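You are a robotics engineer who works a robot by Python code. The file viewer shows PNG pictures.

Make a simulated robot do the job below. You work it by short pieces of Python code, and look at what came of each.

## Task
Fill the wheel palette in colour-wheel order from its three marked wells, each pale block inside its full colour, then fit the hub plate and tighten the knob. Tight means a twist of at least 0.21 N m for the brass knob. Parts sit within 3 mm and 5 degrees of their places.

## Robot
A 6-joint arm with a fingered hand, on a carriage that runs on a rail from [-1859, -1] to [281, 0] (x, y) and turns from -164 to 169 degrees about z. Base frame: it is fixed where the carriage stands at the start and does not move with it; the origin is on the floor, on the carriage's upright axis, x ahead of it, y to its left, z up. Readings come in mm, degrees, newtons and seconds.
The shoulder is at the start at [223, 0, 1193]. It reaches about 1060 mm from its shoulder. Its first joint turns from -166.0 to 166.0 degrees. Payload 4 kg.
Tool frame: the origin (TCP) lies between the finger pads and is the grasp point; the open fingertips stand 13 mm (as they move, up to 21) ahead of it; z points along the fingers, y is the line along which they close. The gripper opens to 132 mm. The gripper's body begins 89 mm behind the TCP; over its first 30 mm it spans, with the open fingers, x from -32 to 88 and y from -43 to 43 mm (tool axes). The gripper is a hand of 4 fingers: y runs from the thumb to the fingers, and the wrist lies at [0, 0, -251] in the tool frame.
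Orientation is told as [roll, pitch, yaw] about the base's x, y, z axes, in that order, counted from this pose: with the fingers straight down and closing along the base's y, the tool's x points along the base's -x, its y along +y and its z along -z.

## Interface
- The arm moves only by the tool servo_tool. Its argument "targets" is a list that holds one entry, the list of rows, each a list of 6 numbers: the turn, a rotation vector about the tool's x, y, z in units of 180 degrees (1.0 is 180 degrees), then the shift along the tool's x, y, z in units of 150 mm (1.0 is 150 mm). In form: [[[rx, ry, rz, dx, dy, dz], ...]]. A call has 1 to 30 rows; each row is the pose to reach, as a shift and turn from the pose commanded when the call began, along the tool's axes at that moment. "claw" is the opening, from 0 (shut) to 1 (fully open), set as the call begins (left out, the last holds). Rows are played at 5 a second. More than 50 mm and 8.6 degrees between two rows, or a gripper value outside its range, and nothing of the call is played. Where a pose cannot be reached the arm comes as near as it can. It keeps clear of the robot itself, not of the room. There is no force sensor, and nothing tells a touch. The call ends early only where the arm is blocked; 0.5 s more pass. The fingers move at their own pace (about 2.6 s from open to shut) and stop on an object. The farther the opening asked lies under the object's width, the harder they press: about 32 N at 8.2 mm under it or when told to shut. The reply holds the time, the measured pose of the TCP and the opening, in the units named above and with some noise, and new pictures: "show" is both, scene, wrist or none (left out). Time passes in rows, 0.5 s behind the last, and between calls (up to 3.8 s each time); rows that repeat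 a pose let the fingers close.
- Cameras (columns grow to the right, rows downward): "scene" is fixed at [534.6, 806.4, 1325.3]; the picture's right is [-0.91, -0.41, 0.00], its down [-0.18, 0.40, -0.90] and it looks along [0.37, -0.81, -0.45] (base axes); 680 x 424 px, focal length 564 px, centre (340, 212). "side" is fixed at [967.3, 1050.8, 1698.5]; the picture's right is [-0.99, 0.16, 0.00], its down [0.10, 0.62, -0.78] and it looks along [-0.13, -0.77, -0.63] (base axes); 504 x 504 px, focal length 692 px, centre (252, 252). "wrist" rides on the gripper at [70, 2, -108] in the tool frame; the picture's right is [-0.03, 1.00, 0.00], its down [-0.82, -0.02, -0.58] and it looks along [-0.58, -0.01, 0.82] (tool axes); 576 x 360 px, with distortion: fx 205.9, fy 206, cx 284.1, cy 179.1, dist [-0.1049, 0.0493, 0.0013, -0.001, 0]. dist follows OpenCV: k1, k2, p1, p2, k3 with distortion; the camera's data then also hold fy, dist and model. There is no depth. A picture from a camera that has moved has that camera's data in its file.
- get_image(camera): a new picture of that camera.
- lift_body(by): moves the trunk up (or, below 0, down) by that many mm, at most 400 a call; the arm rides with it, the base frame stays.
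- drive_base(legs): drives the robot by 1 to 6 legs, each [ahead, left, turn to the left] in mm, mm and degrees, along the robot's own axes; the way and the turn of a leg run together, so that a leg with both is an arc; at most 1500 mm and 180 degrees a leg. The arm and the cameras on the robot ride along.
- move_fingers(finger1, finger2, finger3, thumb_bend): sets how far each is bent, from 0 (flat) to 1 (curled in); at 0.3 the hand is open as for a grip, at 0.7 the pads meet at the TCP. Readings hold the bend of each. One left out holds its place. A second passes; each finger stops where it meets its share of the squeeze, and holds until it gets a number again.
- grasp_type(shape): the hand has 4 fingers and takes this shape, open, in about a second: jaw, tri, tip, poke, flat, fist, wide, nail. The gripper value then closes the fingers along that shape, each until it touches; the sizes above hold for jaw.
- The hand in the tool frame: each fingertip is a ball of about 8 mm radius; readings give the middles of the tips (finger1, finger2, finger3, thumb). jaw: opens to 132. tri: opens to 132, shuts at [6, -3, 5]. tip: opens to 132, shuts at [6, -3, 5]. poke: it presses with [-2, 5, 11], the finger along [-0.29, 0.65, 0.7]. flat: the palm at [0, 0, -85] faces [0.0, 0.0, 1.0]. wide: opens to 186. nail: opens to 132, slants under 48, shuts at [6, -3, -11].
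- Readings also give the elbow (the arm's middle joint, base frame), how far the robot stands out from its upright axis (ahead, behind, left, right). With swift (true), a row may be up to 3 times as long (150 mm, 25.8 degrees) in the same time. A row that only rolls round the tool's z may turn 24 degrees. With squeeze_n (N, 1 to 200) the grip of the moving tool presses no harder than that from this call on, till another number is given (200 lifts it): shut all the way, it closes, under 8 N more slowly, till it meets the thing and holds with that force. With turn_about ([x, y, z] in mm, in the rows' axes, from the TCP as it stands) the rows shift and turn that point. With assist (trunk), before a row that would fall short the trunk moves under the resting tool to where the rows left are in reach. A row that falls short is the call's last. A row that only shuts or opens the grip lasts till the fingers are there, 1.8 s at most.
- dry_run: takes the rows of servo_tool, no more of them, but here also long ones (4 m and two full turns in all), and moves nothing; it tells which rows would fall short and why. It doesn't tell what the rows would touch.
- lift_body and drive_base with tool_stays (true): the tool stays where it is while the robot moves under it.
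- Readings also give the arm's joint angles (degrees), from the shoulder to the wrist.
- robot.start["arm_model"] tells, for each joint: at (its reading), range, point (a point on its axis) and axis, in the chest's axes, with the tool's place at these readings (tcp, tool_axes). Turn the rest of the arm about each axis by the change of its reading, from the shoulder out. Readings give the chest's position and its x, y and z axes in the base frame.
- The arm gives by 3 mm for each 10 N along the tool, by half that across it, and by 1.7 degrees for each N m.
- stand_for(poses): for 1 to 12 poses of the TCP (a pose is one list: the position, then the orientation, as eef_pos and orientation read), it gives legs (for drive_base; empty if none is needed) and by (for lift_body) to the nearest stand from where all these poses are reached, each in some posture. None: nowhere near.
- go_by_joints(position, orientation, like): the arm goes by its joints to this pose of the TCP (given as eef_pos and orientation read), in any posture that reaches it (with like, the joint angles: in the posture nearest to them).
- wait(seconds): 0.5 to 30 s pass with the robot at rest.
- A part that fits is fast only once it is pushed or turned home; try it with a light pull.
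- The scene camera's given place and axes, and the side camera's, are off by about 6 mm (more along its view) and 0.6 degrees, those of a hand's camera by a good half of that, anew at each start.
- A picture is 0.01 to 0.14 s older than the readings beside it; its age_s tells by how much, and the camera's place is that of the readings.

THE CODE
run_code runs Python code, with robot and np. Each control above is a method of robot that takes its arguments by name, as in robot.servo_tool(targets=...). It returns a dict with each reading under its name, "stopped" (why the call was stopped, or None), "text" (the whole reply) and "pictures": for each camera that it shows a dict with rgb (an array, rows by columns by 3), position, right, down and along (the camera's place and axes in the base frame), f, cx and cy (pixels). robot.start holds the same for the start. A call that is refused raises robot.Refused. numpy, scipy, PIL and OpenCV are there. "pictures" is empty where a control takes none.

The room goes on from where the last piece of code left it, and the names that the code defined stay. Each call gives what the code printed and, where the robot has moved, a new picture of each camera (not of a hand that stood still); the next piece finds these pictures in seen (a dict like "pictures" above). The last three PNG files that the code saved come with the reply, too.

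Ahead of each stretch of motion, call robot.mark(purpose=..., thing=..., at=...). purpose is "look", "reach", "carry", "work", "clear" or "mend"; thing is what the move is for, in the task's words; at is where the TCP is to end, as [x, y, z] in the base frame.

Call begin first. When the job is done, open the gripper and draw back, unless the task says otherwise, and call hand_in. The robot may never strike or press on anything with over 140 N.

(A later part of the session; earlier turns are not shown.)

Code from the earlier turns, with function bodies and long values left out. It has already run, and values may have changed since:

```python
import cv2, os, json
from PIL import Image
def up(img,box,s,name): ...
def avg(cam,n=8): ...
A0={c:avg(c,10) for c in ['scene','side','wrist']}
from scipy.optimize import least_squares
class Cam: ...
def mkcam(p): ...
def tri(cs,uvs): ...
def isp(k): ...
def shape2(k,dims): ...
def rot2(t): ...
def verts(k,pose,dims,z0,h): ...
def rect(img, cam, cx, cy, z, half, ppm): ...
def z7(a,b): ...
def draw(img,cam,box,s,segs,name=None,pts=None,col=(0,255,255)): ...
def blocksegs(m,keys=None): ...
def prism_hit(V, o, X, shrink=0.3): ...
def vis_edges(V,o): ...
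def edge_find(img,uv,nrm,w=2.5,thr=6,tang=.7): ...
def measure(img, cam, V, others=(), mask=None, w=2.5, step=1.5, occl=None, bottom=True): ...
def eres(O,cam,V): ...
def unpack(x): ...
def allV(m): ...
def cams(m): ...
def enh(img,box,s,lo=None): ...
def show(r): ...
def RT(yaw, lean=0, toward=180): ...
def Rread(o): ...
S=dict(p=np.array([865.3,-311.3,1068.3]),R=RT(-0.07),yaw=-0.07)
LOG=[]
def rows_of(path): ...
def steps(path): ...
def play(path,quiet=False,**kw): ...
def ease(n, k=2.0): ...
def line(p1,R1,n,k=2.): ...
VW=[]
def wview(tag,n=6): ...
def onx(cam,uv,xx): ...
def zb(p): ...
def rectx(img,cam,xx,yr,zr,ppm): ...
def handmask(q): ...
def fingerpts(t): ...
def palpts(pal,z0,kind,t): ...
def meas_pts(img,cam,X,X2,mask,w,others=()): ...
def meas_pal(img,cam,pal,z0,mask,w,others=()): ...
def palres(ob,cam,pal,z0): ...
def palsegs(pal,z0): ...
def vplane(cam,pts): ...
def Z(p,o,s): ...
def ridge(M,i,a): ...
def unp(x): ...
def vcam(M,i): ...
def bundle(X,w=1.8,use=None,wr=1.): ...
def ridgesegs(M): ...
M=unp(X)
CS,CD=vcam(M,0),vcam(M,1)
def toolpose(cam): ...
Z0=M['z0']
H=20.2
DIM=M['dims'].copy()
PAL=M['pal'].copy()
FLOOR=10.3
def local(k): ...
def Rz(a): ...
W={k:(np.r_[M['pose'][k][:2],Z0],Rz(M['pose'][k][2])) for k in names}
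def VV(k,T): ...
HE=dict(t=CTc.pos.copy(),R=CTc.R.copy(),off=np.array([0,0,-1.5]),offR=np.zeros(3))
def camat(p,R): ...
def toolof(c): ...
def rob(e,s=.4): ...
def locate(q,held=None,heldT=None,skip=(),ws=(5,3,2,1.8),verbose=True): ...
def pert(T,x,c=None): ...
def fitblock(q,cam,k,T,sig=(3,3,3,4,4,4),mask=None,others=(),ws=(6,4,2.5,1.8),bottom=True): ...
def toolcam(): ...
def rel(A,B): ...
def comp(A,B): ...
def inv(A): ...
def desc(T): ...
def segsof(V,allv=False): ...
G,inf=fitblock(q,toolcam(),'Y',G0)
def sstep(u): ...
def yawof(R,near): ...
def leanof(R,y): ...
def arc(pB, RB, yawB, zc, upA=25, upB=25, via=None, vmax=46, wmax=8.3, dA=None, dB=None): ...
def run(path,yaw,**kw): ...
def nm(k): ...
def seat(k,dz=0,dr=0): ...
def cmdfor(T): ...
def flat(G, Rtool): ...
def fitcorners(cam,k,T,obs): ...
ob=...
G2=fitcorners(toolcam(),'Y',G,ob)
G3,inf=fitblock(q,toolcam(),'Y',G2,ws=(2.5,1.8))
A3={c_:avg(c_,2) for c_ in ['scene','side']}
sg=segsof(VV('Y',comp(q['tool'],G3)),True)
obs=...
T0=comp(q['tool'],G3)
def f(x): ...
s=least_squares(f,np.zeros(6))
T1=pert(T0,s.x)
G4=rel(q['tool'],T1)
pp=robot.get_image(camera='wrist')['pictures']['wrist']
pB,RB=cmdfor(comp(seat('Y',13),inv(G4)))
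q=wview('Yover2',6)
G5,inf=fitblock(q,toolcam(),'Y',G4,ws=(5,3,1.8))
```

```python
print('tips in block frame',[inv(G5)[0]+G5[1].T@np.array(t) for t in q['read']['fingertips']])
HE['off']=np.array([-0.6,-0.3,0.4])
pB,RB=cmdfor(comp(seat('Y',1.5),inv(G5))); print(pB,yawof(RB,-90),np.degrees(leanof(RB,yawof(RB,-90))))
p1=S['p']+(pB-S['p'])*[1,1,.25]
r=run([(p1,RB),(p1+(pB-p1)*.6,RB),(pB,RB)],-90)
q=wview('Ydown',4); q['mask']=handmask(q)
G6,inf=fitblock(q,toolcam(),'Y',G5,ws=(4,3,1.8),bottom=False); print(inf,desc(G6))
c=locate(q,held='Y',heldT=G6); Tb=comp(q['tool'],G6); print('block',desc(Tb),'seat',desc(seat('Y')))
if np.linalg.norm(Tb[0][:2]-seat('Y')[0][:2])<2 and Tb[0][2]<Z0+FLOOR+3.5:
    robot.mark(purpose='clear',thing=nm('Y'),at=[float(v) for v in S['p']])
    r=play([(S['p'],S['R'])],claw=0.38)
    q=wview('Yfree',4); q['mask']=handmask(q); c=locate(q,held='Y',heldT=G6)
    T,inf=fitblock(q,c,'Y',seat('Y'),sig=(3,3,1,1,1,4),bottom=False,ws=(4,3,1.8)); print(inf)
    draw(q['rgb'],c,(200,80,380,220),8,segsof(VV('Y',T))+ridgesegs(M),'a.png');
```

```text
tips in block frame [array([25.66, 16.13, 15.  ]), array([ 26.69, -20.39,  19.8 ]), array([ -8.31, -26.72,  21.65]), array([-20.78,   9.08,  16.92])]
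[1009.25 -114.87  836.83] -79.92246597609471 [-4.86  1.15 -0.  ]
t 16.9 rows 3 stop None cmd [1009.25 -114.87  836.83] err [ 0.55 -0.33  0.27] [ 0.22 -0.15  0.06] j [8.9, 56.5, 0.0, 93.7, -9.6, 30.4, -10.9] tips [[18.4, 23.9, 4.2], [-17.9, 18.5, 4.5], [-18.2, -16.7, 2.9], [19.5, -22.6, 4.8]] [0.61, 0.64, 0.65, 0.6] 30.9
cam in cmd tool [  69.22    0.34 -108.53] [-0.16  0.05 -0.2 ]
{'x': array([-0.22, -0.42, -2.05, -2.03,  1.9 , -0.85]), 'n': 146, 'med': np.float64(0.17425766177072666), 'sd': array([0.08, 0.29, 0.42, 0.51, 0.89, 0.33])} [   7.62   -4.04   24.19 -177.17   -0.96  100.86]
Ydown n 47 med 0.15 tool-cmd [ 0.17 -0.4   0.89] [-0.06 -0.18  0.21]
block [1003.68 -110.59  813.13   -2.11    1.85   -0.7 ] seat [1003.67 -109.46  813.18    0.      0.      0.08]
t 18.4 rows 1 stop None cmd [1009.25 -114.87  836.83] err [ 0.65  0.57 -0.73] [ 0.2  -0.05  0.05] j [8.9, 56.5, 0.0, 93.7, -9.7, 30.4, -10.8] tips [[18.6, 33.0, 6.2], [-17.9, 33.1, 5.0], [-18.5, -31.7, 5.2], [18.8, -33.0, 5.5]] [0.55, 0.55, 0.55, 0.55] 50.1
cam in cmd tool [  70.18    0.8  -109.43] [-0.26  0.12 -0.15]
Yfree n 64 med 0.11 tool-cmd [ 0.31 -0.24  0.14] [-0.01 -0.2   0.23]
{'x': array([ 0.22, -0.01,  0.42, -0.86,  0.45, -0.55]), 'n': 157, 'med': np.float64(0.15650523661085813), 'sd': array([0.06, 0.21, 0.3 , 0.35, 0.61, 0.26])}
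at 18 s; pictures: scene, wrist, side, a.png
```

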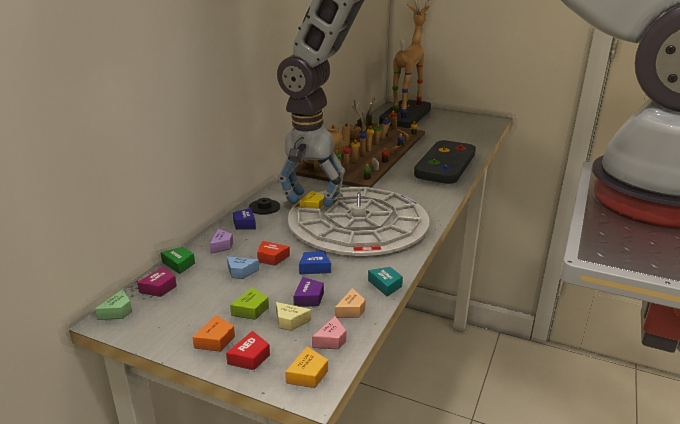

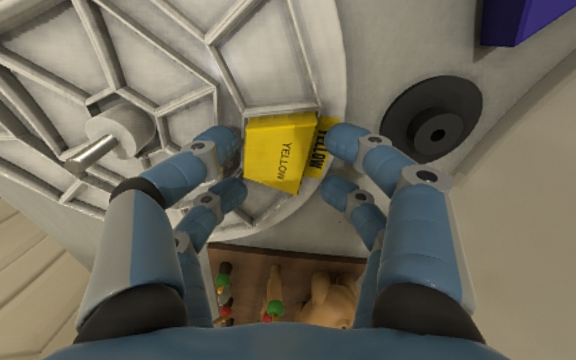

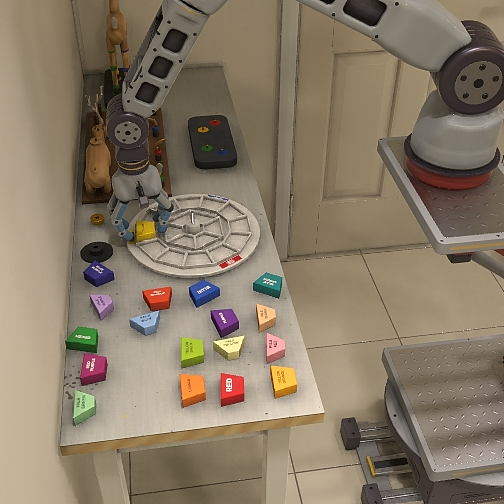

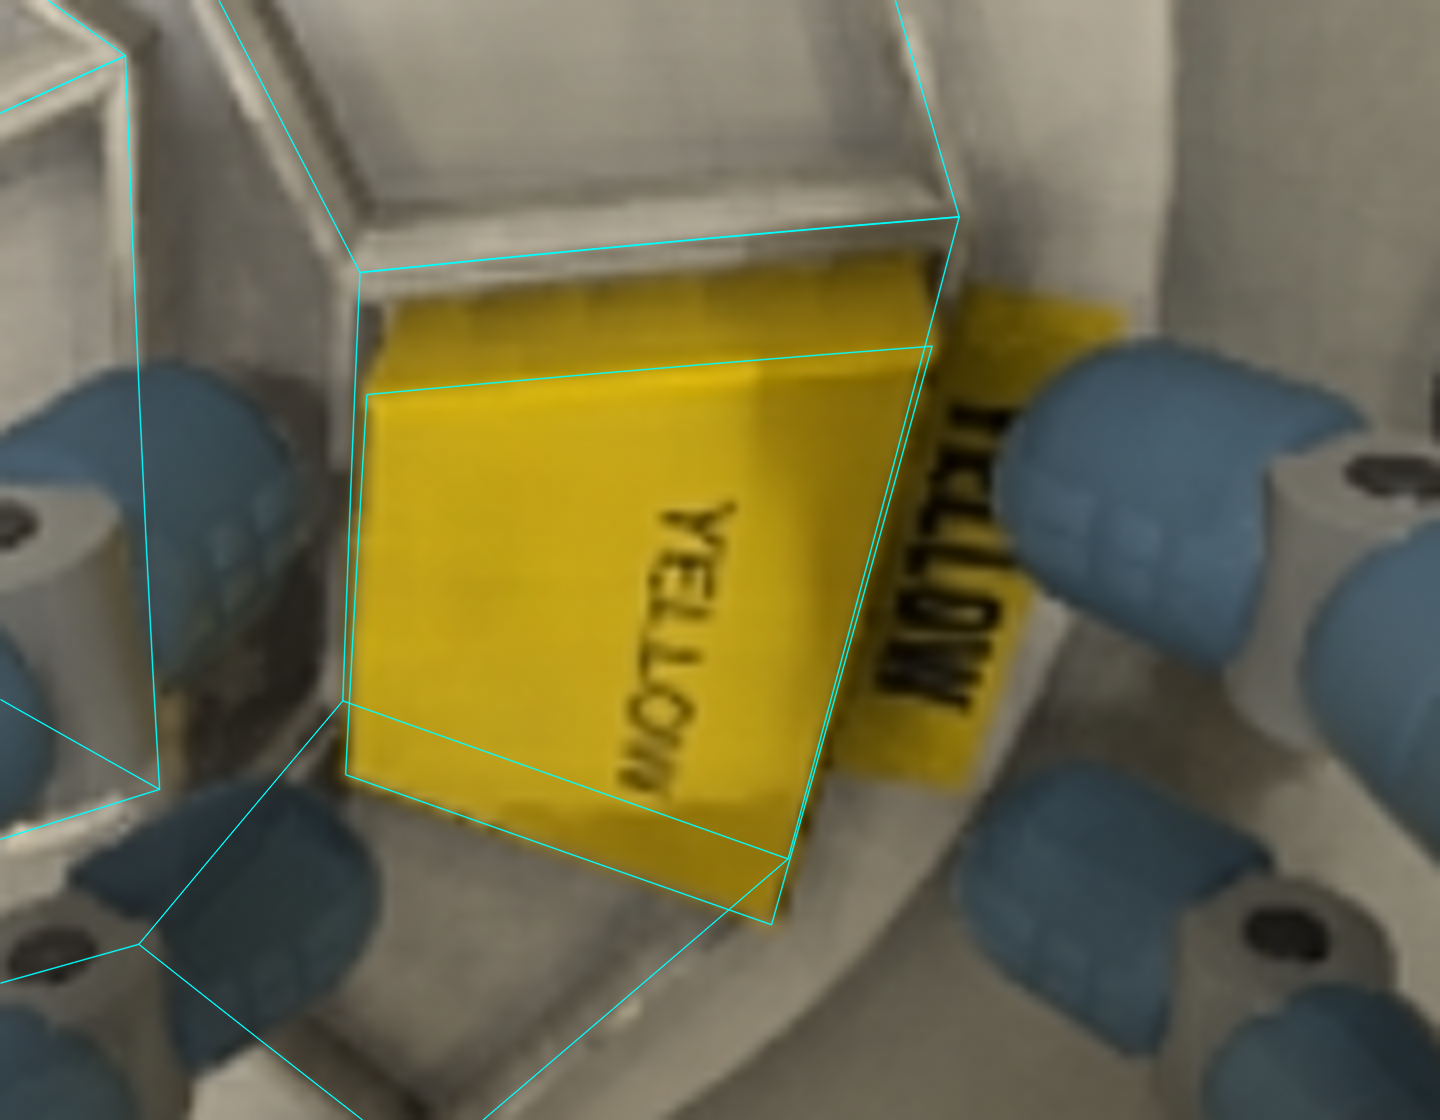

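```python
W['Y']=seat('Y'); W['Y']=(W['Y'][0]+[.2,0,0],Rz(-.45))
tc=toolcam()
for nm_,p,xx in [('th dip',(218,216),28),('f1 dip',(1300,178),28),('f3 dip',(258,542),-8),('f2 dip',(1218,521),-8)]:
    print(nm_,onx(tc,Z(p,(160,110),6),xx))
for nm_,p,xx in [('th dip',(322,272),28),('f1 dip',(1208,233),28),('f3 dip',(345,590),-8),('f2 dip',(1137,574),-8),('f1 pip',(1520,442),28)]:
    print('grip',nm_,onx(tc,Z(p,(160,100),6),xx))
def spheres(img,cam,box,s,cs,rad):
    c=draw(img,cam,box,s,[],pts=cs)
    for p in cs:
        d=p-cam.pos; d/=np.linalg.norm(d); a=np.cross(d,[0,0,1.]); a/=np.linalg.norm(a); b=np.cross(d,a); t=np.linspace(0,2*np.pi,40)[:,None]
        uv=(cam.proj(p+rad*(a*np.cos(t)+b*np.sin(t)))+.5-box[:2])*s-.5; cv2.polylines(c,[(uv*16).astype(np.int32)],False,(255,255,0),1,cv2.LINE_AA,4)
    return c
def gam(img,g=.7): return (255*(img/255.)**g).astype(np.uint8)
vs={v['tag']:v for v in VW}
ims=[spheres(gam(vs[t]['img']),tc,(190,110,380,220),4,np.array(vs[t]['read']['fingertips']),8) for t in ['Ygrip','Yover','Yover2','Ydown']]
Image.fromarray(np.vstack([np.hstack(ims[:2]),np.hstack(ims[2:])])).save('a.png')
A3={c_:avg(c_,2) for c_ in ['scene','side']}
p_,R_=q['tool']; tp=np.array([p_+R_@np.array(t) for t in q['read']['fingertips']])
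Image.fromarray(np.hstack([spheres(A3['scene']['rgb'],CS,(275,150,350,225),10,tp,8),spheres(A3['side']['rgb'],CD,(103,185,178,260),10,tp,8)])).save('b.png')
print([inv(G6)[0]+G6[1].T@np.array(t) for t in vs['Ydown']['read']['fingertips']])
```

```text
th dip [ 28.   -39.96 -19.84]
f1 dip [ 28.    46.16 -16.82]
f3 dip [ -8.   -46.69 -17.01]
f2 dip [ -8.    46.55 -16.51]
grip th dip [ 28.   -31.57 -19.76]
grip f1 dip [ 28.    38.91 -15.75]
grip f3 dip [ -8.   -38.44 -15.38]
grip f2 dip [ -8.    38.89 -15.17]
grip f1 pip [ 28.    48.72 -46.62]
[array([25.08, 16.84, 19.6 ]), array([ 26.61, -19.8 ,  21.14]), array([ -7.92, -26.67,  22.5 ]), array([-20.78,   9.1 ,  18.62])]
at 18 s; pictures: a.png, b.png
```

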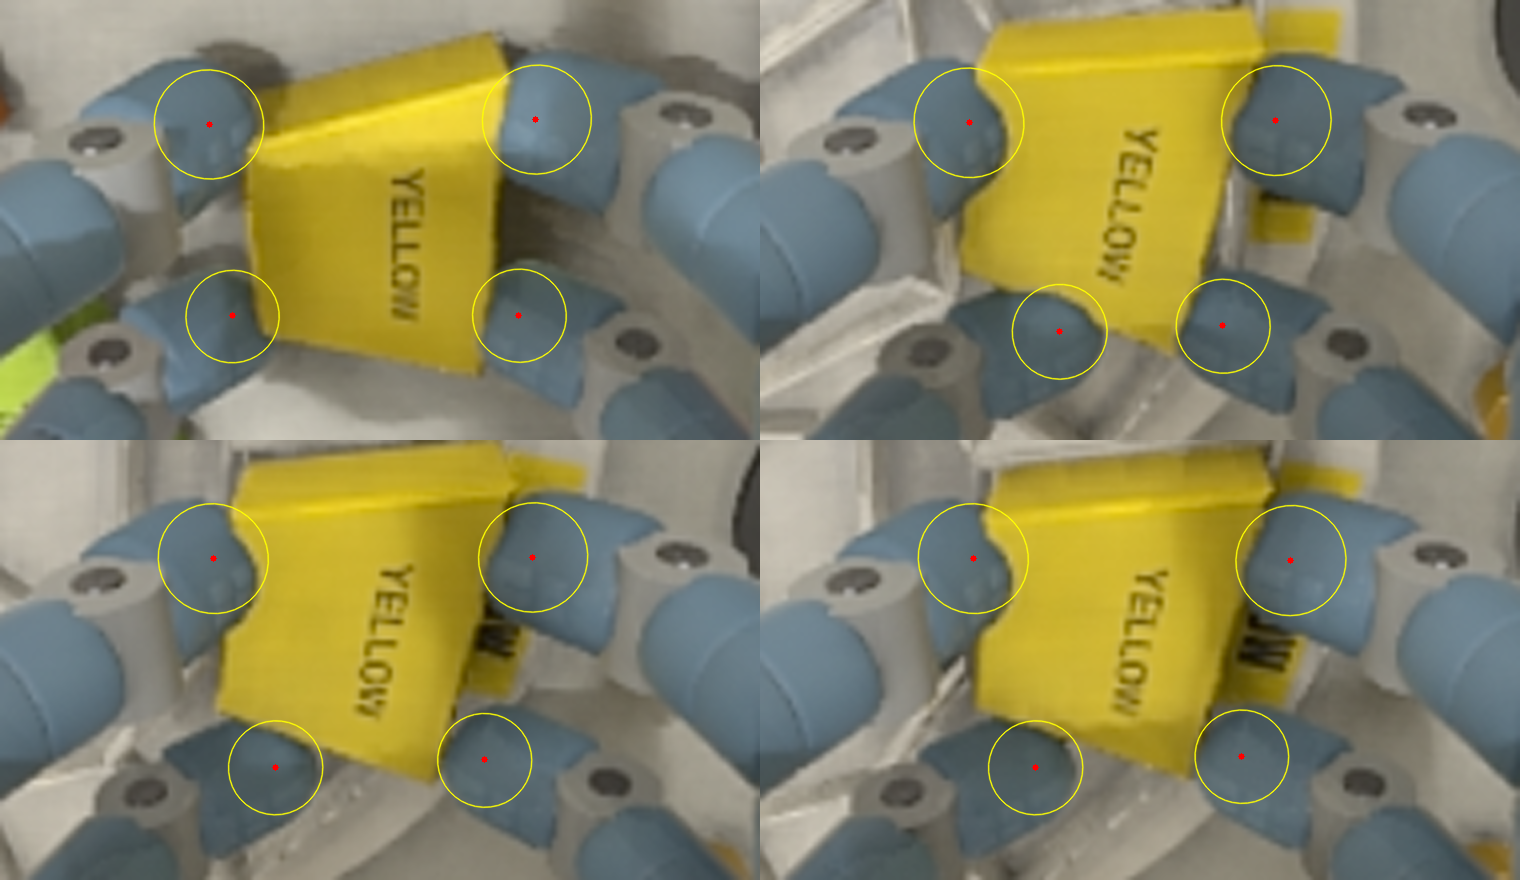

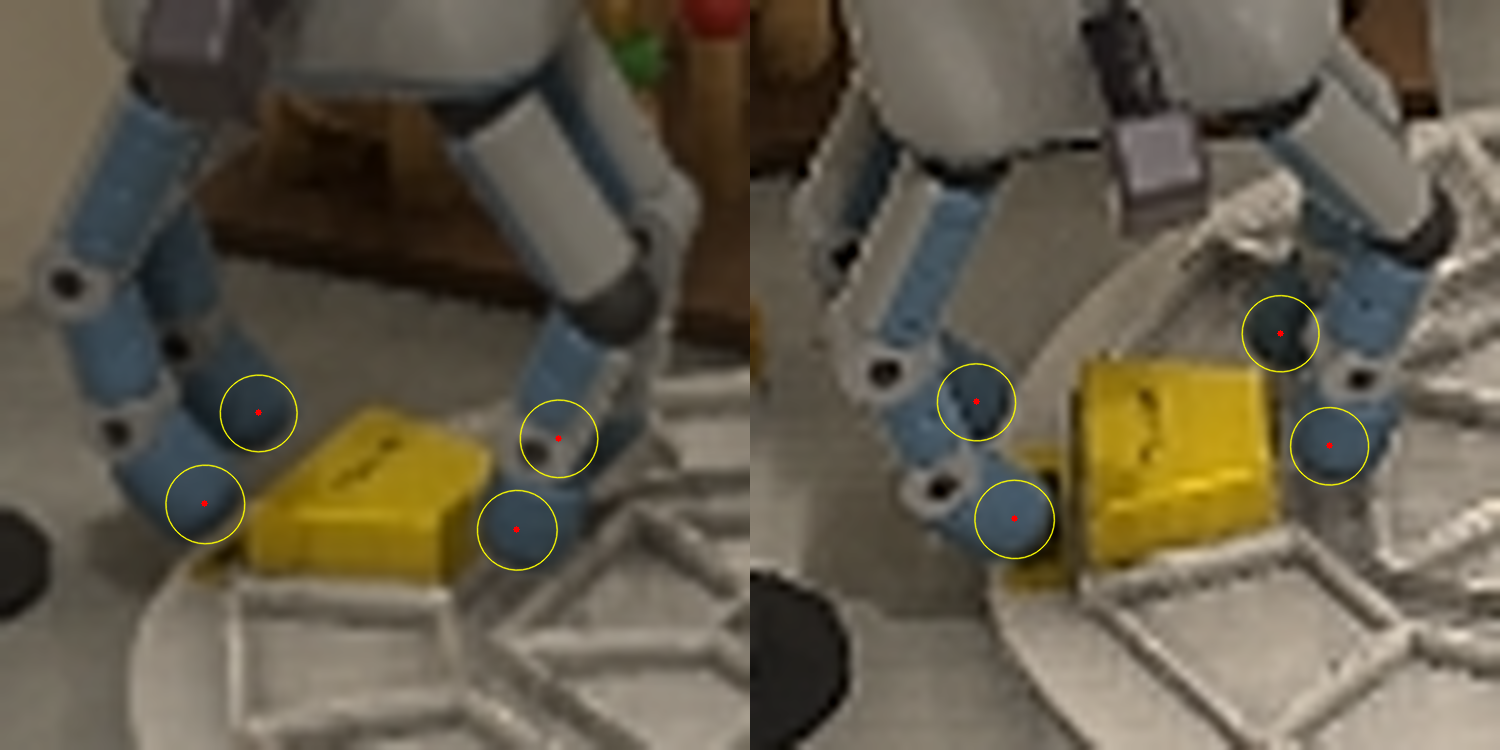

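```python
def circ(c,r,t): return np.c_[c[0]+r*np.cos(t),c[1]+r*np.sin(t),np.full(len(t),c[2])]
def csegs(c,r): P=circ(c,r,np.linspace(0,2*np.pi,25)); return list(zip(P,P[1:]))
print('hub top',tri([vs['Yover']['loc'],vs['pal1']['loc'],CD],[Z((1395,427),(60,0),3.8),Z((1281,708),(170,110),6.5),Z((180,468),(70,180),7)]))
print('knob top',tri([vs['pal1']['loc'],CD,CS],[Z((938,858),(170,110),6.5),Z((190,262),(70,180),7),Z((412,124),(230,165),7)]))
c=vs['Yfree']['loc']; im=gam(vs['Yfree']['img'],.6)
zt=Z0+FLOOR+H
sg=csegs([PAL[0],PAL[1],zt],14)+csegs([PAL[0],PAL[1],zt],4)+csegs([PAL[0],PAL[1],zt+32],4)
a=draw(im,c,(50,85,170,185),7,[]); b=draw(im,c,(50,85,170,185),7,sg); Image.fromarray(np.hstack([a,b])).save('a.png')
a=draw(im,c,(372,65,492,175),7,[]); b=draw(gam(vs['pal1']['img'],.6),vs['pal1']['loc'],(295,185,395,275),770/90,[]); Image.fromarray(np.hstack([a,b[:770]])).save('b.png')
Image.fromarray(np.hstack([draw(gam(A0['scene']['img']),CS,(240,170,310,225),11,[]),draw(gam(A0['side']['img']),CD,(65,210,135,265),11,[])])).save('c.png')
```

```text
hub top (array([1107.6 ,  -82.29,  817.46]), [np.float64(0.3843919308435286), np.float64(0.33614465614939454), np.float64(0.20837154628825347)])
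knob top (array([1106.47, -185.26,  816.62]), [np.float64(0.4560895184488729), np.float64(0.17123827604929964), np.float64(0.2495194671709078)])
at 18 s; pictures: a.png, b.png, c.png
```

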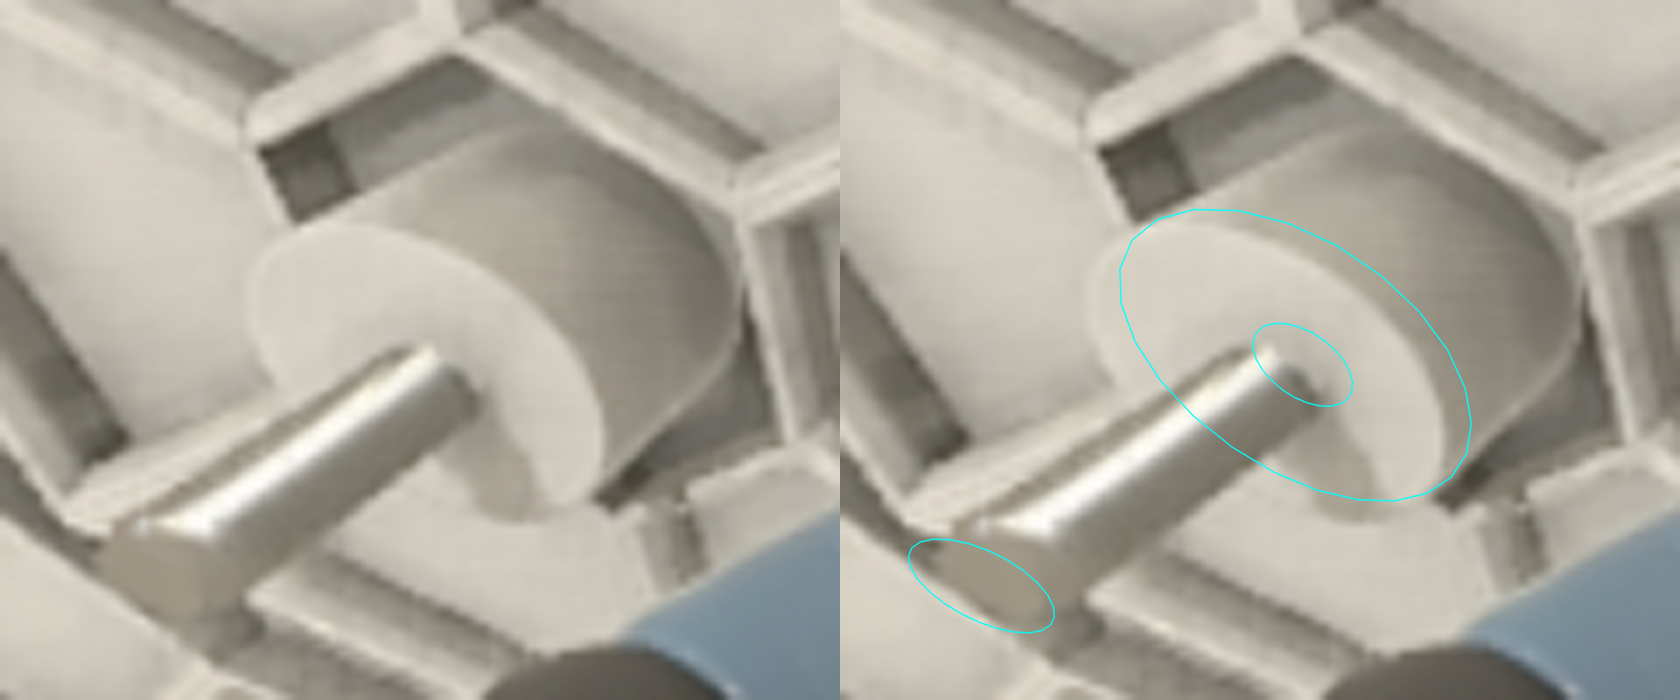

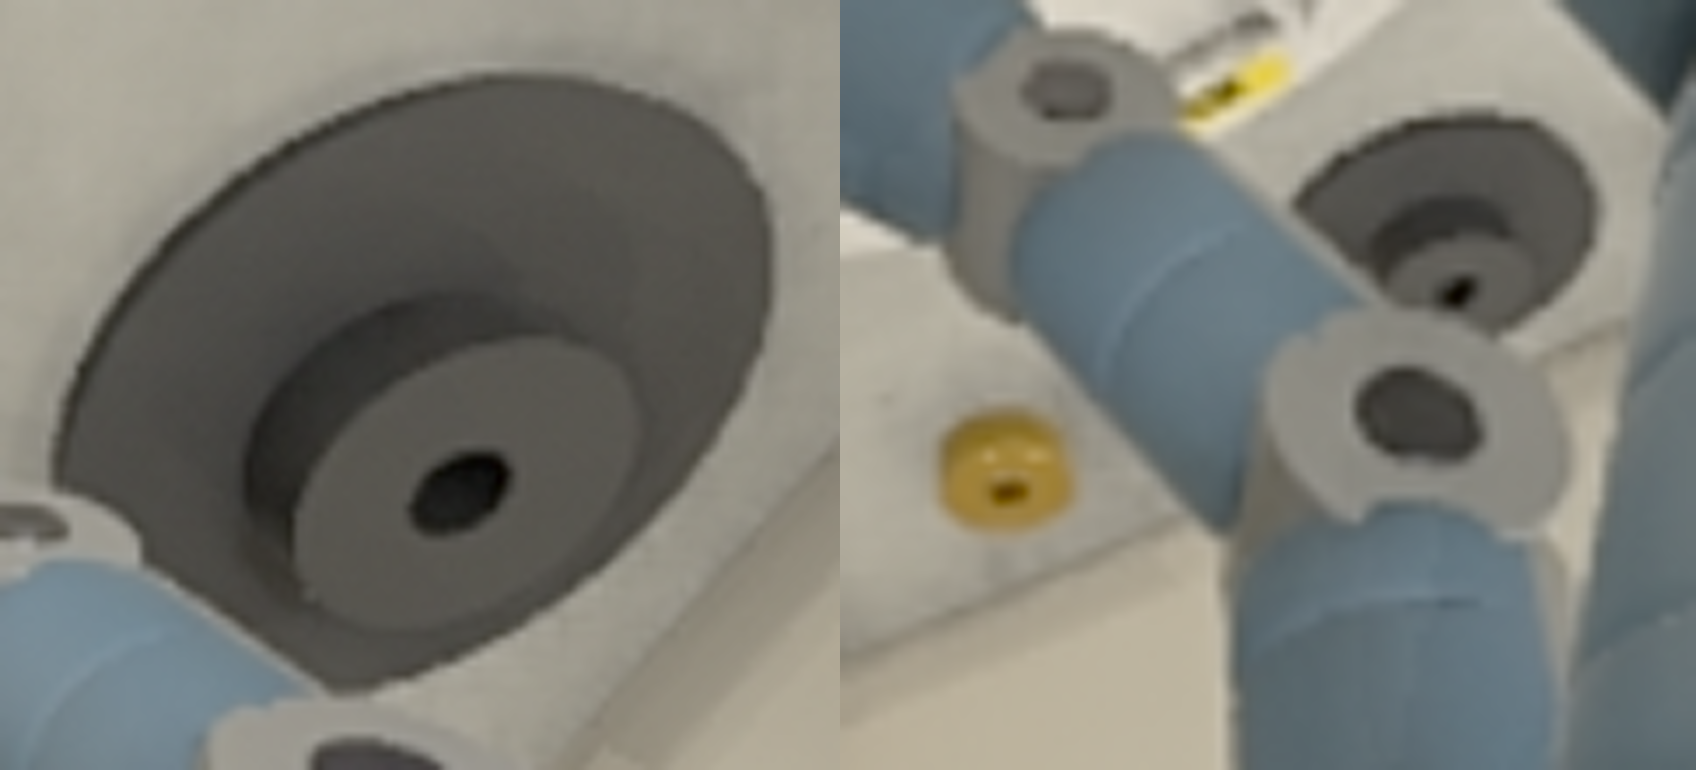

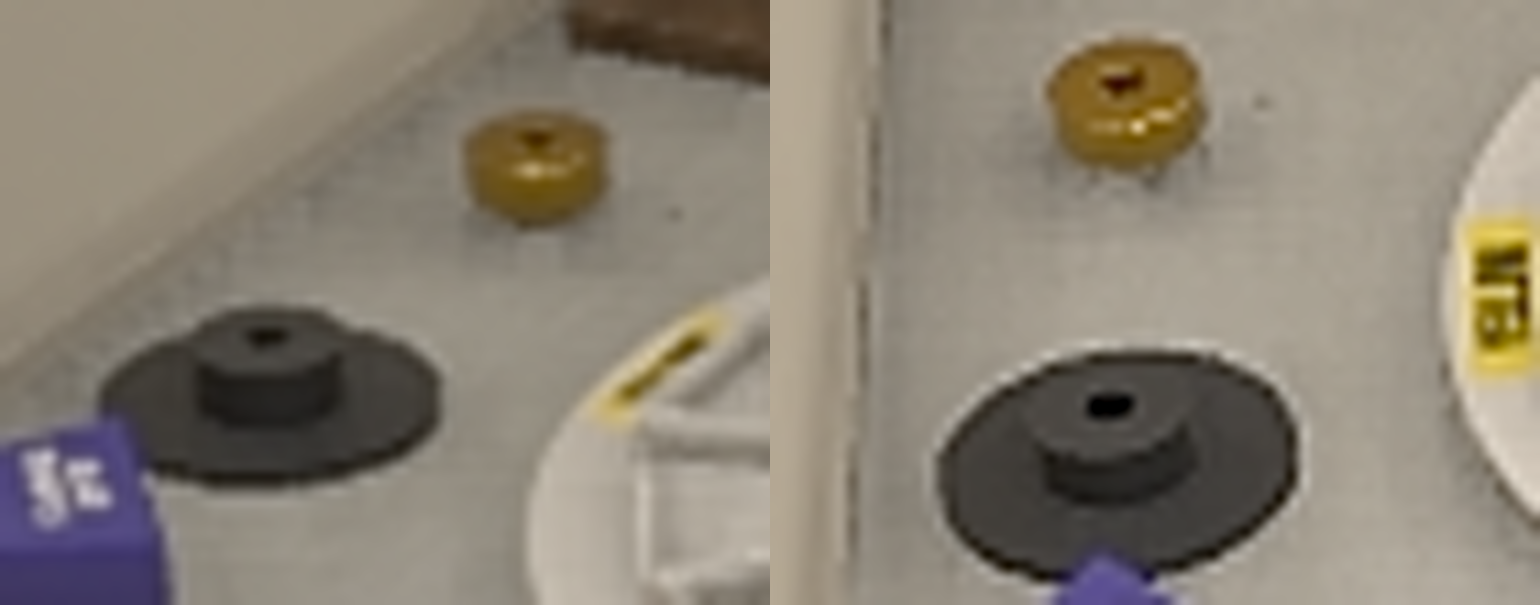

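```python
WALLX=1156.0; HUB=np.array([1107.6,-82.3]); KNOB=np.array([1106.5,-185.3]); BOSSZ=Z0+33; STUDZ=Z0+62
def fchain(i,t):
    sg=1 if i<2 else -1; s_=sg*t[1]; xs=[-8,4.4,12,25,33.5,74,101]
    if i<3:
        pip=[np.interp(s_,xs,[33,38.6,41.5,48.7,53.5,59,63]),np.interp(s_,xs,[-43,-44,-44.4,-46.6,-48,-51.5,-56])]
        dip=[np.interp(s_,xs,[14,23,28.6,38.9,46.5,70,85]),np.interp(s_,xs,[-15,-14.8,-14.3,-15.4,-16.8,-20.3,-33])]
    else:
        pip=[np.interp(s_,xs,[33,38.6,41.5,48.7,53.5,59,63]),np.interp(s_,xs,[-46,-47,-48,-49,-50,-52,-56])]
        dip=[np.interp(s_,xs,[8,18,24,33.5,40,70,85]),np.interp(s_,xs,[-19,-19,-19,-19.8,-19.8,-20.3,-33])]
    return np.array([[t[0],sg*33,-88],[t[0],sg*pip[0],pip[1]],[t[0],sg*dip[0],dip[1]],t])
def handpts(tips):
    P=[];Rr=[];L=[]
    for i,t in enumerate(np.array(tips,float)):
        ch=fchain(i,t)
        for j,(a,b) in enumerate(zip(ch,ch[1:])):
            for u in np.linspace(0,1,7):
                r_=9 if j<2 else 9-1.3*u; wd=1.5 if j<2 or u<.8 else .5
                for dx in(-wd,wd): P.append(a+(b-a)*u+[dx,0,0]); Rr.append(r_); L.append(['f1','f2','f3','th'][i]+'pmd'[j])
    for x_ in(-27,27):
        for y_ in(-36,0,36):
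            for z_ in(-95,-125): P.append([x_,y_,z_]); Rr.append(9); L.append('palm')
    for z_ in(-115,-142):
        for y_ in(-8,8): P.append([-44,y_,z_]); Rr.append(8); L.append('box')
    P+=[[75,2,-115],[50,2,-118]]; Rr+=[16,8]; L+=['cam','cam']
    for z_,r_ in[(-160,36),(-190,46),(-251,50)]: P.append([0,0,z_]); Rr.append(r_); L.append('wrist')
    return np.array(P,float),np.array(Rr,float),np.array(L)
def sd_prism(P,k,T):
    Q=(P-T[0])@T[1]; s2=shape2(k,DIM); d=np.full(len(P),1e9); ins=np.ones(len(P),bool)
    for i in range(4):
        a,b=s2[i],s2[(i+1)%4]; e=b-a; w=Q[:,:2]-a; t=np.clip(w@e/(e@e),0,1); d=np.minimum(d,np.linalg.norm(w-t[:,None]*e,axis=1)); ins&=(e[0]*w[:,1]-e[1]*w[:,0])>0
    d=np.where(ins,-d,d); dz=np.abs(Q[:,2]-H/2)-H/2
    return np.hypot(np.maximum(d,0),np.maximum(dz,0))+np.minimum(np.maximum(d,dz),0)
def sd_cyl(P,c,r,zt):
    d=np.linalg.norm(P[:,:2]-c[:2],axis=1)-r; dz=P[:,2]-zt
    return np.hypot(np.maximum(d,0),np.maximum(dz,0))+np.minimum(np.maximum(d,dz),0)
RS=np.array(ridgesegs(M))
def sd_walls(P):
    a=RS[:,0,:2]; e=RS[:,1,:2]-a; w=P[:,None,:2]-a; t=np.clip((w*e).sum(2)/(e*e).sum(1),0,1); d=np.linalg.norm(w-t[...,None]*e,axis=2).min(1)
    return np.hypot(d,np.maximum(P[:,2]-(Z0+17.8-2),0))-2
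LOOSE={'hub':True,'knob':True}
def obst(P,Wd,skip=()):
    D={'wall':WALLX-P[:,0],'table':P[:,2]-Z0,'pal':sd_cyl(P,PAL,139.3,Z0+FLOOR),'ribs':sd_walls(P),'boss':sd_cyl(P,PAL,14,BOSSZ),'stud':sd_cyl(P,PAL,4,STUDZ)}
    if LOOSE['hub']: D['hub']=np.minimum(sd_cyl(P,HUB,34,Z0+3),sd_cyl(P,HUB,14.5,Z0+14.5))
    if LOOSE['knob']: D['knob']=sd_cyl(P,KNOB,15,Z0+14)
    dd=np.maximum(np.c_[950-P[:,0],P[:,1]+262,P[:,2]-(Z0+16)],0); d2=np.maximum(np.c_[965-P[:,0],P[:,1]+280,P[:,2]-(Z0+100)],0); D['kit']=np.minimum(np.linalg.norm(dd,axis=1),np.linalg.norm(d2,axis=1))
    for k in Wd: D[k]=sd_prism(P,k,Wd[k])
    return {k:v for k,v in D.items() if k not in skip}
def clear(T,tips,Wd=None,skip=(),n=4):
    P,Rr,L=handpts(tips); D=obst(P@T[1].T+T[0],W if Wd is None else Wd,skip)
    return sorted([(round(float((v-Rr).min()),1),k,str(L[(v-Rr).argmin()])) for k,v in D.items()])[:n]
def tipsat(a,i=None):
    i=a if i is None else i
    return [[18.3,i,5.5] if i<90 else [18,101,-13],[-18,a,5],[-18,-a,5],[18.3,-i,5.5] if i<90 else [18,-101,-13]]
def grasp(k,dpsi,depth=7,u=0,v=0,lean=0,toward=180,T=None):
    # true tool pose that puts the finger2/finger3 pinch on block k; dpsi = tool yaw minus block yaw
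    T=W[k] if T is None else T; th=desc(T)[5]; R=RT(th+dpsi,lean,toward); c=T[0]+T[1]@np.array([u,v,H-depth])
    return (c-R@np.array([-18,0,5.]),R)
def trial(k,dpsi,Wd,ao=30,ac=24,idle=30,dz=2,**kw):
    Tg=grasp(k,dpsi,T=Wd[k],**kw); G=rel(Tg,Wd[k]); Tp=comp(seat(k,dz),inv(G)); y=yawof(Tg[1],-90)
    print(k,dpsi,kw,'yaw',round(y),round(yawof(Tp[1],-90)),'\n  pick',clear(Tg,tipsat(ao,idle),Wd,[k]),'\n  put ',clear(Tp,tipsat(ao,idle),Wd,[k]))
    Wd[k]=seat(k)
Wd=dict(W)
trial('B',90,Wd); trial('G',-90,Wd,v=3,lean=4); trial('BP',90,Wd,lean=6); trial('RP',0,Wd,ao=33,u=1.5); trial('pG',0,Wd,ao=31,u=2); trial('pP',0,Wd,ao=31,u=2)
```

```text
B 90 {} yaw -150 -30 
  pick [(-1.8, 'RO', 'f1d'), (5.0, 'table', 'f1d'), (16.3, 'pal', 'f2d'), (17.9, 'P', 'f3m')] 
  put  [(-0.5, 'ribs', 'f1d'), (7.0, 'pal', 'f1d'), (17.3, 'table', 'f1d'), (33.0, 'boss', 'f2m')]
G -90 {'v': 3, 'lean': 4} yaw -19 -150 
  pick [(-3.8, 'RP', 'f1d'), (1.9, 'table', 'thd'), (8.9, 'wall', 'box'), (9.7, 'pP', 'f3d')] 
  put  [(-3.3, 'ribs', 'thd'), (3.9, 'pal', 'thd'), (12.1, 'Y', 'thd'), (14.2, 'table', 'thd')]
BP 90 {'lean': 6} yaw -49 -60 
  pick [(0.1, 'table', 'thd'), (7.6, 'pP', 'f1d'), (9.0, 'wall', 'f2p'), (26.2, 'hub', 'f3d')] 
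  put  [(-0.6, 'ribs', 'f1d'), (2.1, 'pal', 'thd'), (12.4, 'table', 'thd'), (17.9, 'B', 'f2d')]
RP 0 {'u': 1.5} yaw -6 -210 
  pick [(5.0, 'table', 'f1d'), (10.1, 'pG', 'f2d'), (14.7, 'wall', 'box'), (55.3, 'pB', 'thm')] 
  put  [(1.4, 'ribs', 'f1d'), (7.0, 'pal', 'f1d'), (14.3, 'BP', 'f1d'), (17.3, 'table', 'f1d')]
pG 0 {'u': 2} yaw 0 -60 
  pick [(2.0, 'wall', 'box'), (5.0, 'table', 'f1d'), (109.0, 'O', 'thd'), (117.6, 'YG', 'thd')] 
  put  [(0.8, 'ribs', 'thd'), (7.0, 'pal', 'f1d'), (8.7, 'boss', 'thd'), (15.1, 'B', 'f3d')]
pP 0 {'u': 2} yaw 20 -180 
  pick [(5.0, 'table', 'f1d'), (19.7, 'pB', 'f1m'), (27.5, 'wall', 'box'), (30.2, 'RO', 'f1d')] 
  put  [(-0.4, 'pG', 'f1d'), (0.8, 'ribs', 'thd'), (7.0, 'pal', 'f1d'), (8.7, 'boss', 'f1d')]
at 18 s; pictures: none, as the robot has not moved
```

```python
HE['off']=np.array([0,0,-0.3])
Tg=grasp('B',90); pG_,RG_=cmdfor(Tg)
robot.mark(purpose='reach',thing=nm('B'),at=[float(v) for v in pG_])
path=arc(pG_+[0,0,42],RG_,-150,885,upA=22,upB=5)
print(min((clear((p,R),tipsat(33),skip=[])[0] for p,R in path[1:])))
r=run(path,-150,squeeze_n=8)
r=robot.grasp_type(shape='wide'); print(r['fingertips'],r['bend'],r['clock'])
r=robot.move_fingers(finger2=0.565,finger3=0.565); print(r['fingertips'],r['bend'],r['clock'])
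LOG.append((S['p'].copy(),S['R'].copy(),{k:v for k,v in r.items() if k!='pictures'}))
q=wview('Bhover',4); q['mask']=handmask(q); c=locate(q)
```

```text
(21.4, 'Y', 'f1d')
t 21.4 rows 13 stop None cmd [923.04  90.9  863.38] err [-0.94 -0.   -0.48] [-0.1   0.02  0.01] j [-10.5, 47.2, 0.0, 112.2, -0.2, 20.7, 70.9] tips [[18.6, 33.0, 6.2], [-17.9, 33.1, 5.0], [-18.0, -33.1, 5.5], [18.8, -33.0, 5.5]] [0.55, 0.55, 0.55, 0.55] 50.6
[[18.0, 101.3, -11.5], [-18.2, 100.3, -12.5], [-18.2, -101.3, -11.5], [18.5, -94.5, -7.6]] [0.03, 0.03, 0.03, 0.32] 22.3
[[17.9, 102.6, -13.3], [-18.0, 84.1, 0.2], [-18.8, -83.6, -0.4], [18.7, -100.8, -13.7]] [0.02, 0.2, 0.2, 0.0] 23.8
cam in cmd tool [  69.81   -0.01 -107.28] [ 0.04 -0.07 -0.13]
Bhover n 745 med 0.27 tool-cmd [-0.04 -0.26 -2.13] [ 0.13 -0.03  0.07]
at 24 s; pictures: scene, wrist, side
```

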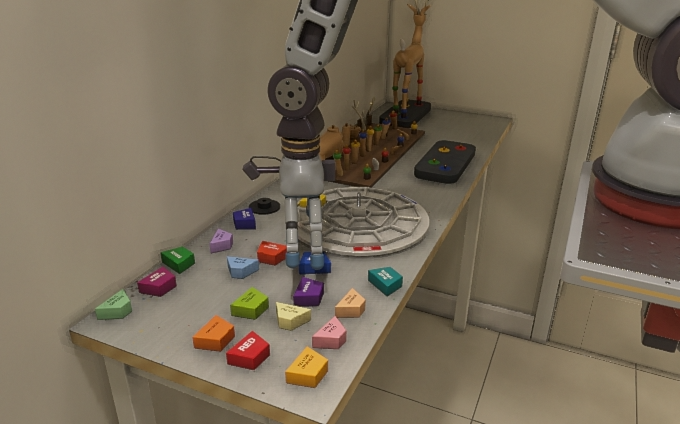

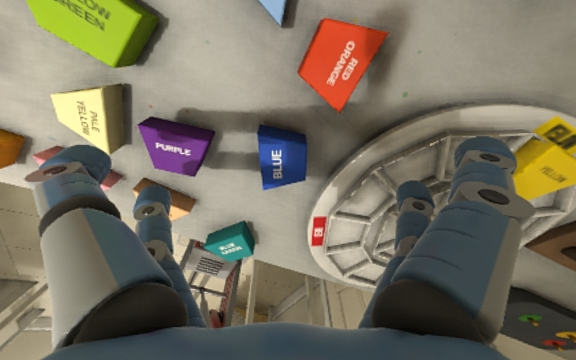

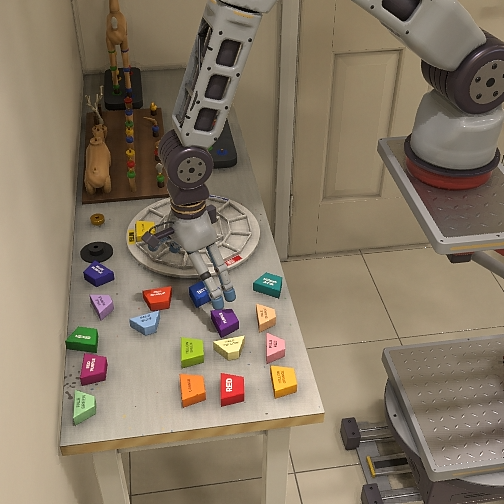

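```python
HE['off']=np.array([0,-0.2,-1.8])
pG_,RG_=cmdfor(Tg)
r=run(line(pG_+[0,0,21],RG_,4,1.5),-150)
q=wview('Bhover2',4); q['mask']=handmask(q); c=locate(q)
im=(q['rgb']*(1-.3*q['mask'][...,None])).astype(np.uint8)
draw(im,c,(0,0,576,360),2.7,[s for k in W for s in segsof(VV(k,W[k]))]+palsegs(PAL,Z0),'a.png');
```

```text
t 25.2 rows 4 stop None cmd [923.04  91.1  843.88] err [-0.44 -0.4  -0.68] [-0.05 -0.06  0.11] j [-10.4, 49.5, 0.0, 111.8, -0.1, 18.8, 70.7] tips [[17.9, 102.6, -13.3], [-17.9, 60.3, 9.6], [-18.2, -60.8, 10.1], [18.7, -100.8, -13.7]] [0.02, 0.37, 0.37, 0.0] 187.9
cam in cmd tool [  66.95    0.54 -107.47] [-0.08 -0.    0.  ]
Bhover2 n 733 med 0.3 tool-cmd [-0.69 -0.73 -1.39] [ 0.15 -0.08  0.07]
at 25 s; pictures: scene, wrist, side, a.png
```

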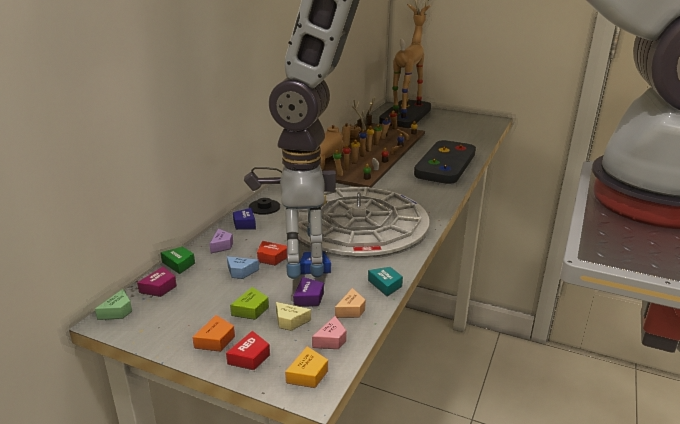

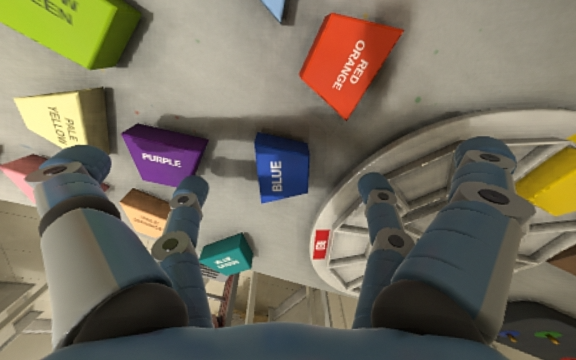

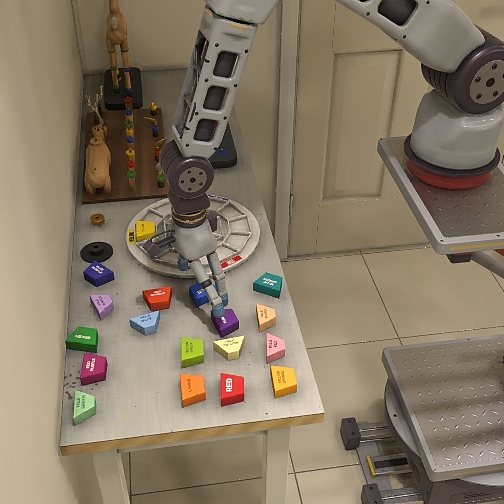

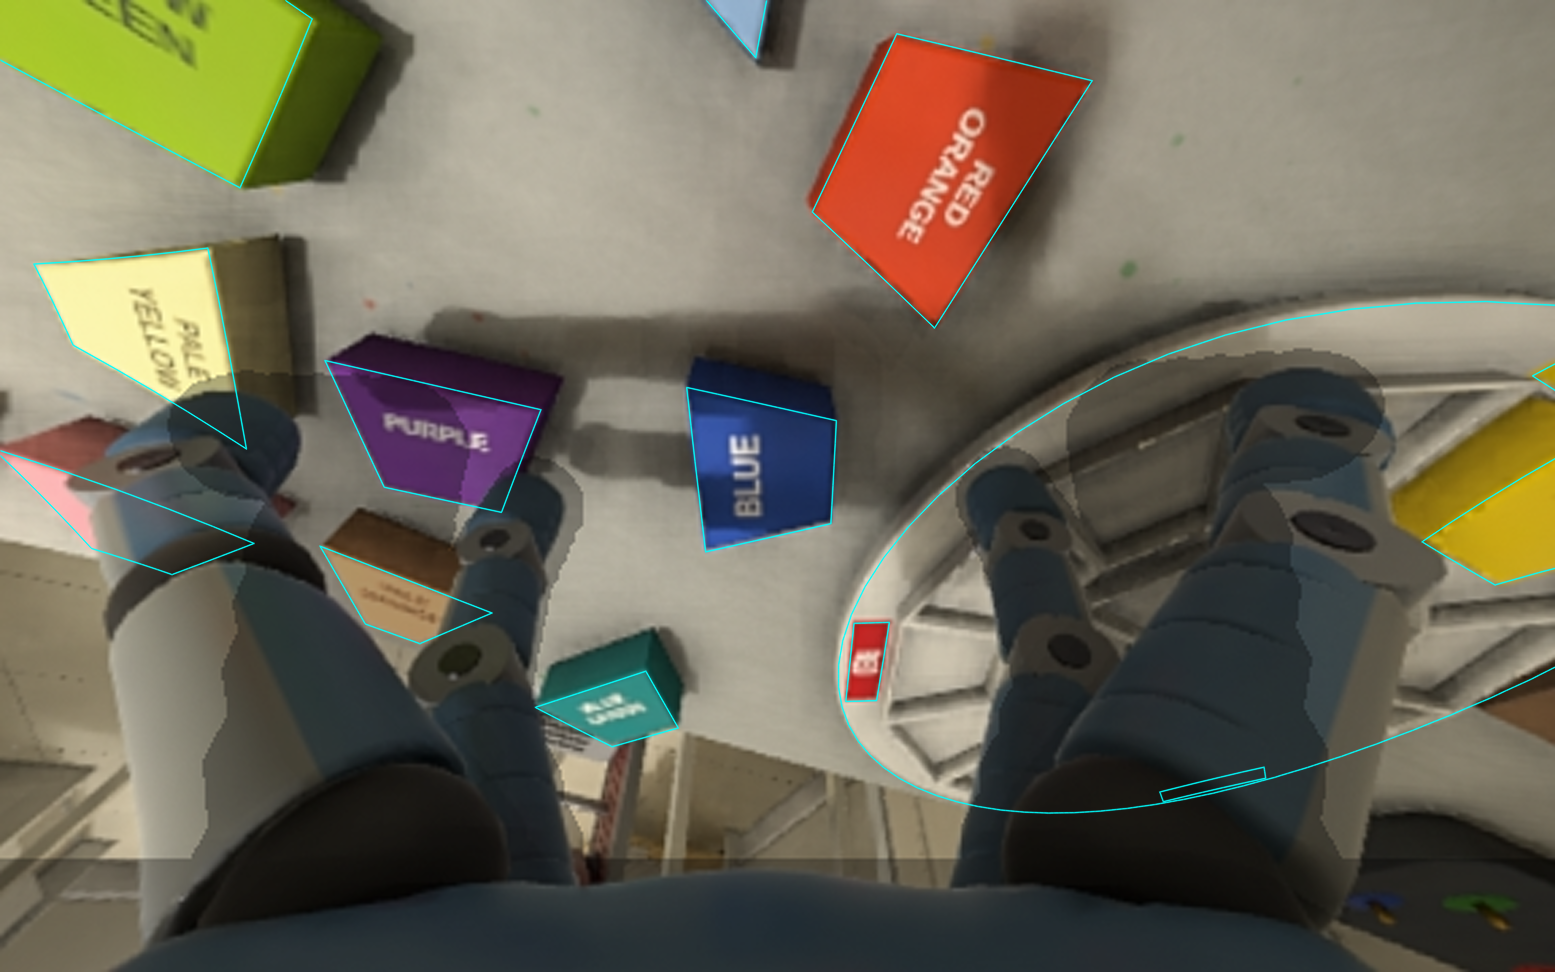

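```python
for nm_,p,xx in [('f1 dip',(1322,426),28),('f1 pip',(1333,531),28),('th dip',(150,462),28),('f2 dip',(1033,530),-8),('f2 pip',(1068,652),-8),('f3 dip',(493,540),-8),('f3 pip',(460,661),-8)]:
    print(nm_,onx(tc,Z(p,(0,0),2.7),xx))
T,inf=fitblock(q,c,'B',W['B'],sig=(2,2,.2,.2,.2,2),ws=(3,1.8)); print(inf); W['B']=T
HE['off']=np.array([-0.5,-0.5,-1.5])
Tg=grasp('B',90); pG_,RG_=cmdfor(Tg)
p0=S['p'].copy(); r=run([(p0+(pG_-p0)*s,RG_) for s in (.08,.2,.35,.55,.75,.92,1)],-150)
def fing(**kw):
    r=robot.move_fingers(**kw); LOG.append((S['p'].copy(),S['R'].copy(),{k:v for k,v in r.items() if k!='pictures'})); print('t',r['clock'],r['stopped'],r['fingertips'],r['bend']); return r
r=fing(finger2=0.7,finger3=0.7)
q=wview('Bgrip',4); q['mask']=handmask(q); c=locate(q,skip=['B'])
G0=rel(q['tool'],W['B']); G,inf=fitblock(q,toolcam(),'B',G0); print(inf); print('in hand',desc(G0),desc(G))
print([inv(G)[0]+G[1].T@np.array(t) for t in q['read']['fingertips'][1:3]])
draw(gam(q['img']),toolcam(),(200,130,380,250),8,segsof(VV('B',G),True),'a.png',pts=np.array(q['read']['fingertips']));
```

```text
f1 dip [ 28.    87.41 -35.69]
f1 pip [ 28.    67.5  -60.26]
th dip [ 28.   -91.5  -39.49]
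f2 dip [ -8.    58.36 -16.46]
f2 pip [ -8.    51.93 -48.72]
f3 dip [ -8.   -59.35 -16.48]
f3 pip [ -8.   -52.31 -48.55]
{'x': array([-0.  , -0.38, -0.11, -0.16, -0.01,  0.13]), 'n': 164, 'med': np.float64(0.19052060179431535), 'sd': array([0.07, 0.15, 0.18, 0.18, 0.2 , 0.26])}
t 27.1 rows 7 stop None cmd [923.86  91.64 822.47] err [-0.26 -0.84  1.13] [-0.1   0.02 -0.03] j [-10.5, 52.2, 0.0, 110.7, -0.2, 17.3, 70.7] tips [[17.9, 102.6, -13.3], [-19.0, 52.1, 11.0], [-18.1, -53.7, 10.7], [18.7, -100.8, -13.7]] [0.02, 0.42, 0.42, 0.0] 187.9
t 28.4 None [[17.9, 102.6, -13.3], [-18.4, 34.1, 11.9], [-18.0, -33.2, 12.4], [18.7, -100.8, -13.7]] [0.02, 0.53, 0.53, 0.0]
cam in cmd tool [  69.27    0.23 -109.49] [-0.11 -0.05  0.11]
Bgrip n 440 med 0.23 tool-cmd [ 0.02 -0.45 -0.06] [-0.05 -0.01  0.  ]
{'x': array([-0.06,  0.19,  0.02, -0.68, -0.5 , -0.11]), 'n': 188, 'med': np.float64(0.2251949900653719), 'sd': array([0.07, 0.25, 0.33, 0.35, 0.68, 0.3 ])}
in hand [-18.39  -0.18  19.69 179.69  -0.03 -90.1 ] [-18.38  -0.26  19.67 179.01   0.47 -89.99]
[array([-34.29,  -0.13,   8.05]), array([33.  , -0.5 ,  6.99])]
at 28 s; pictures: scene, wrist, side, a.png
```

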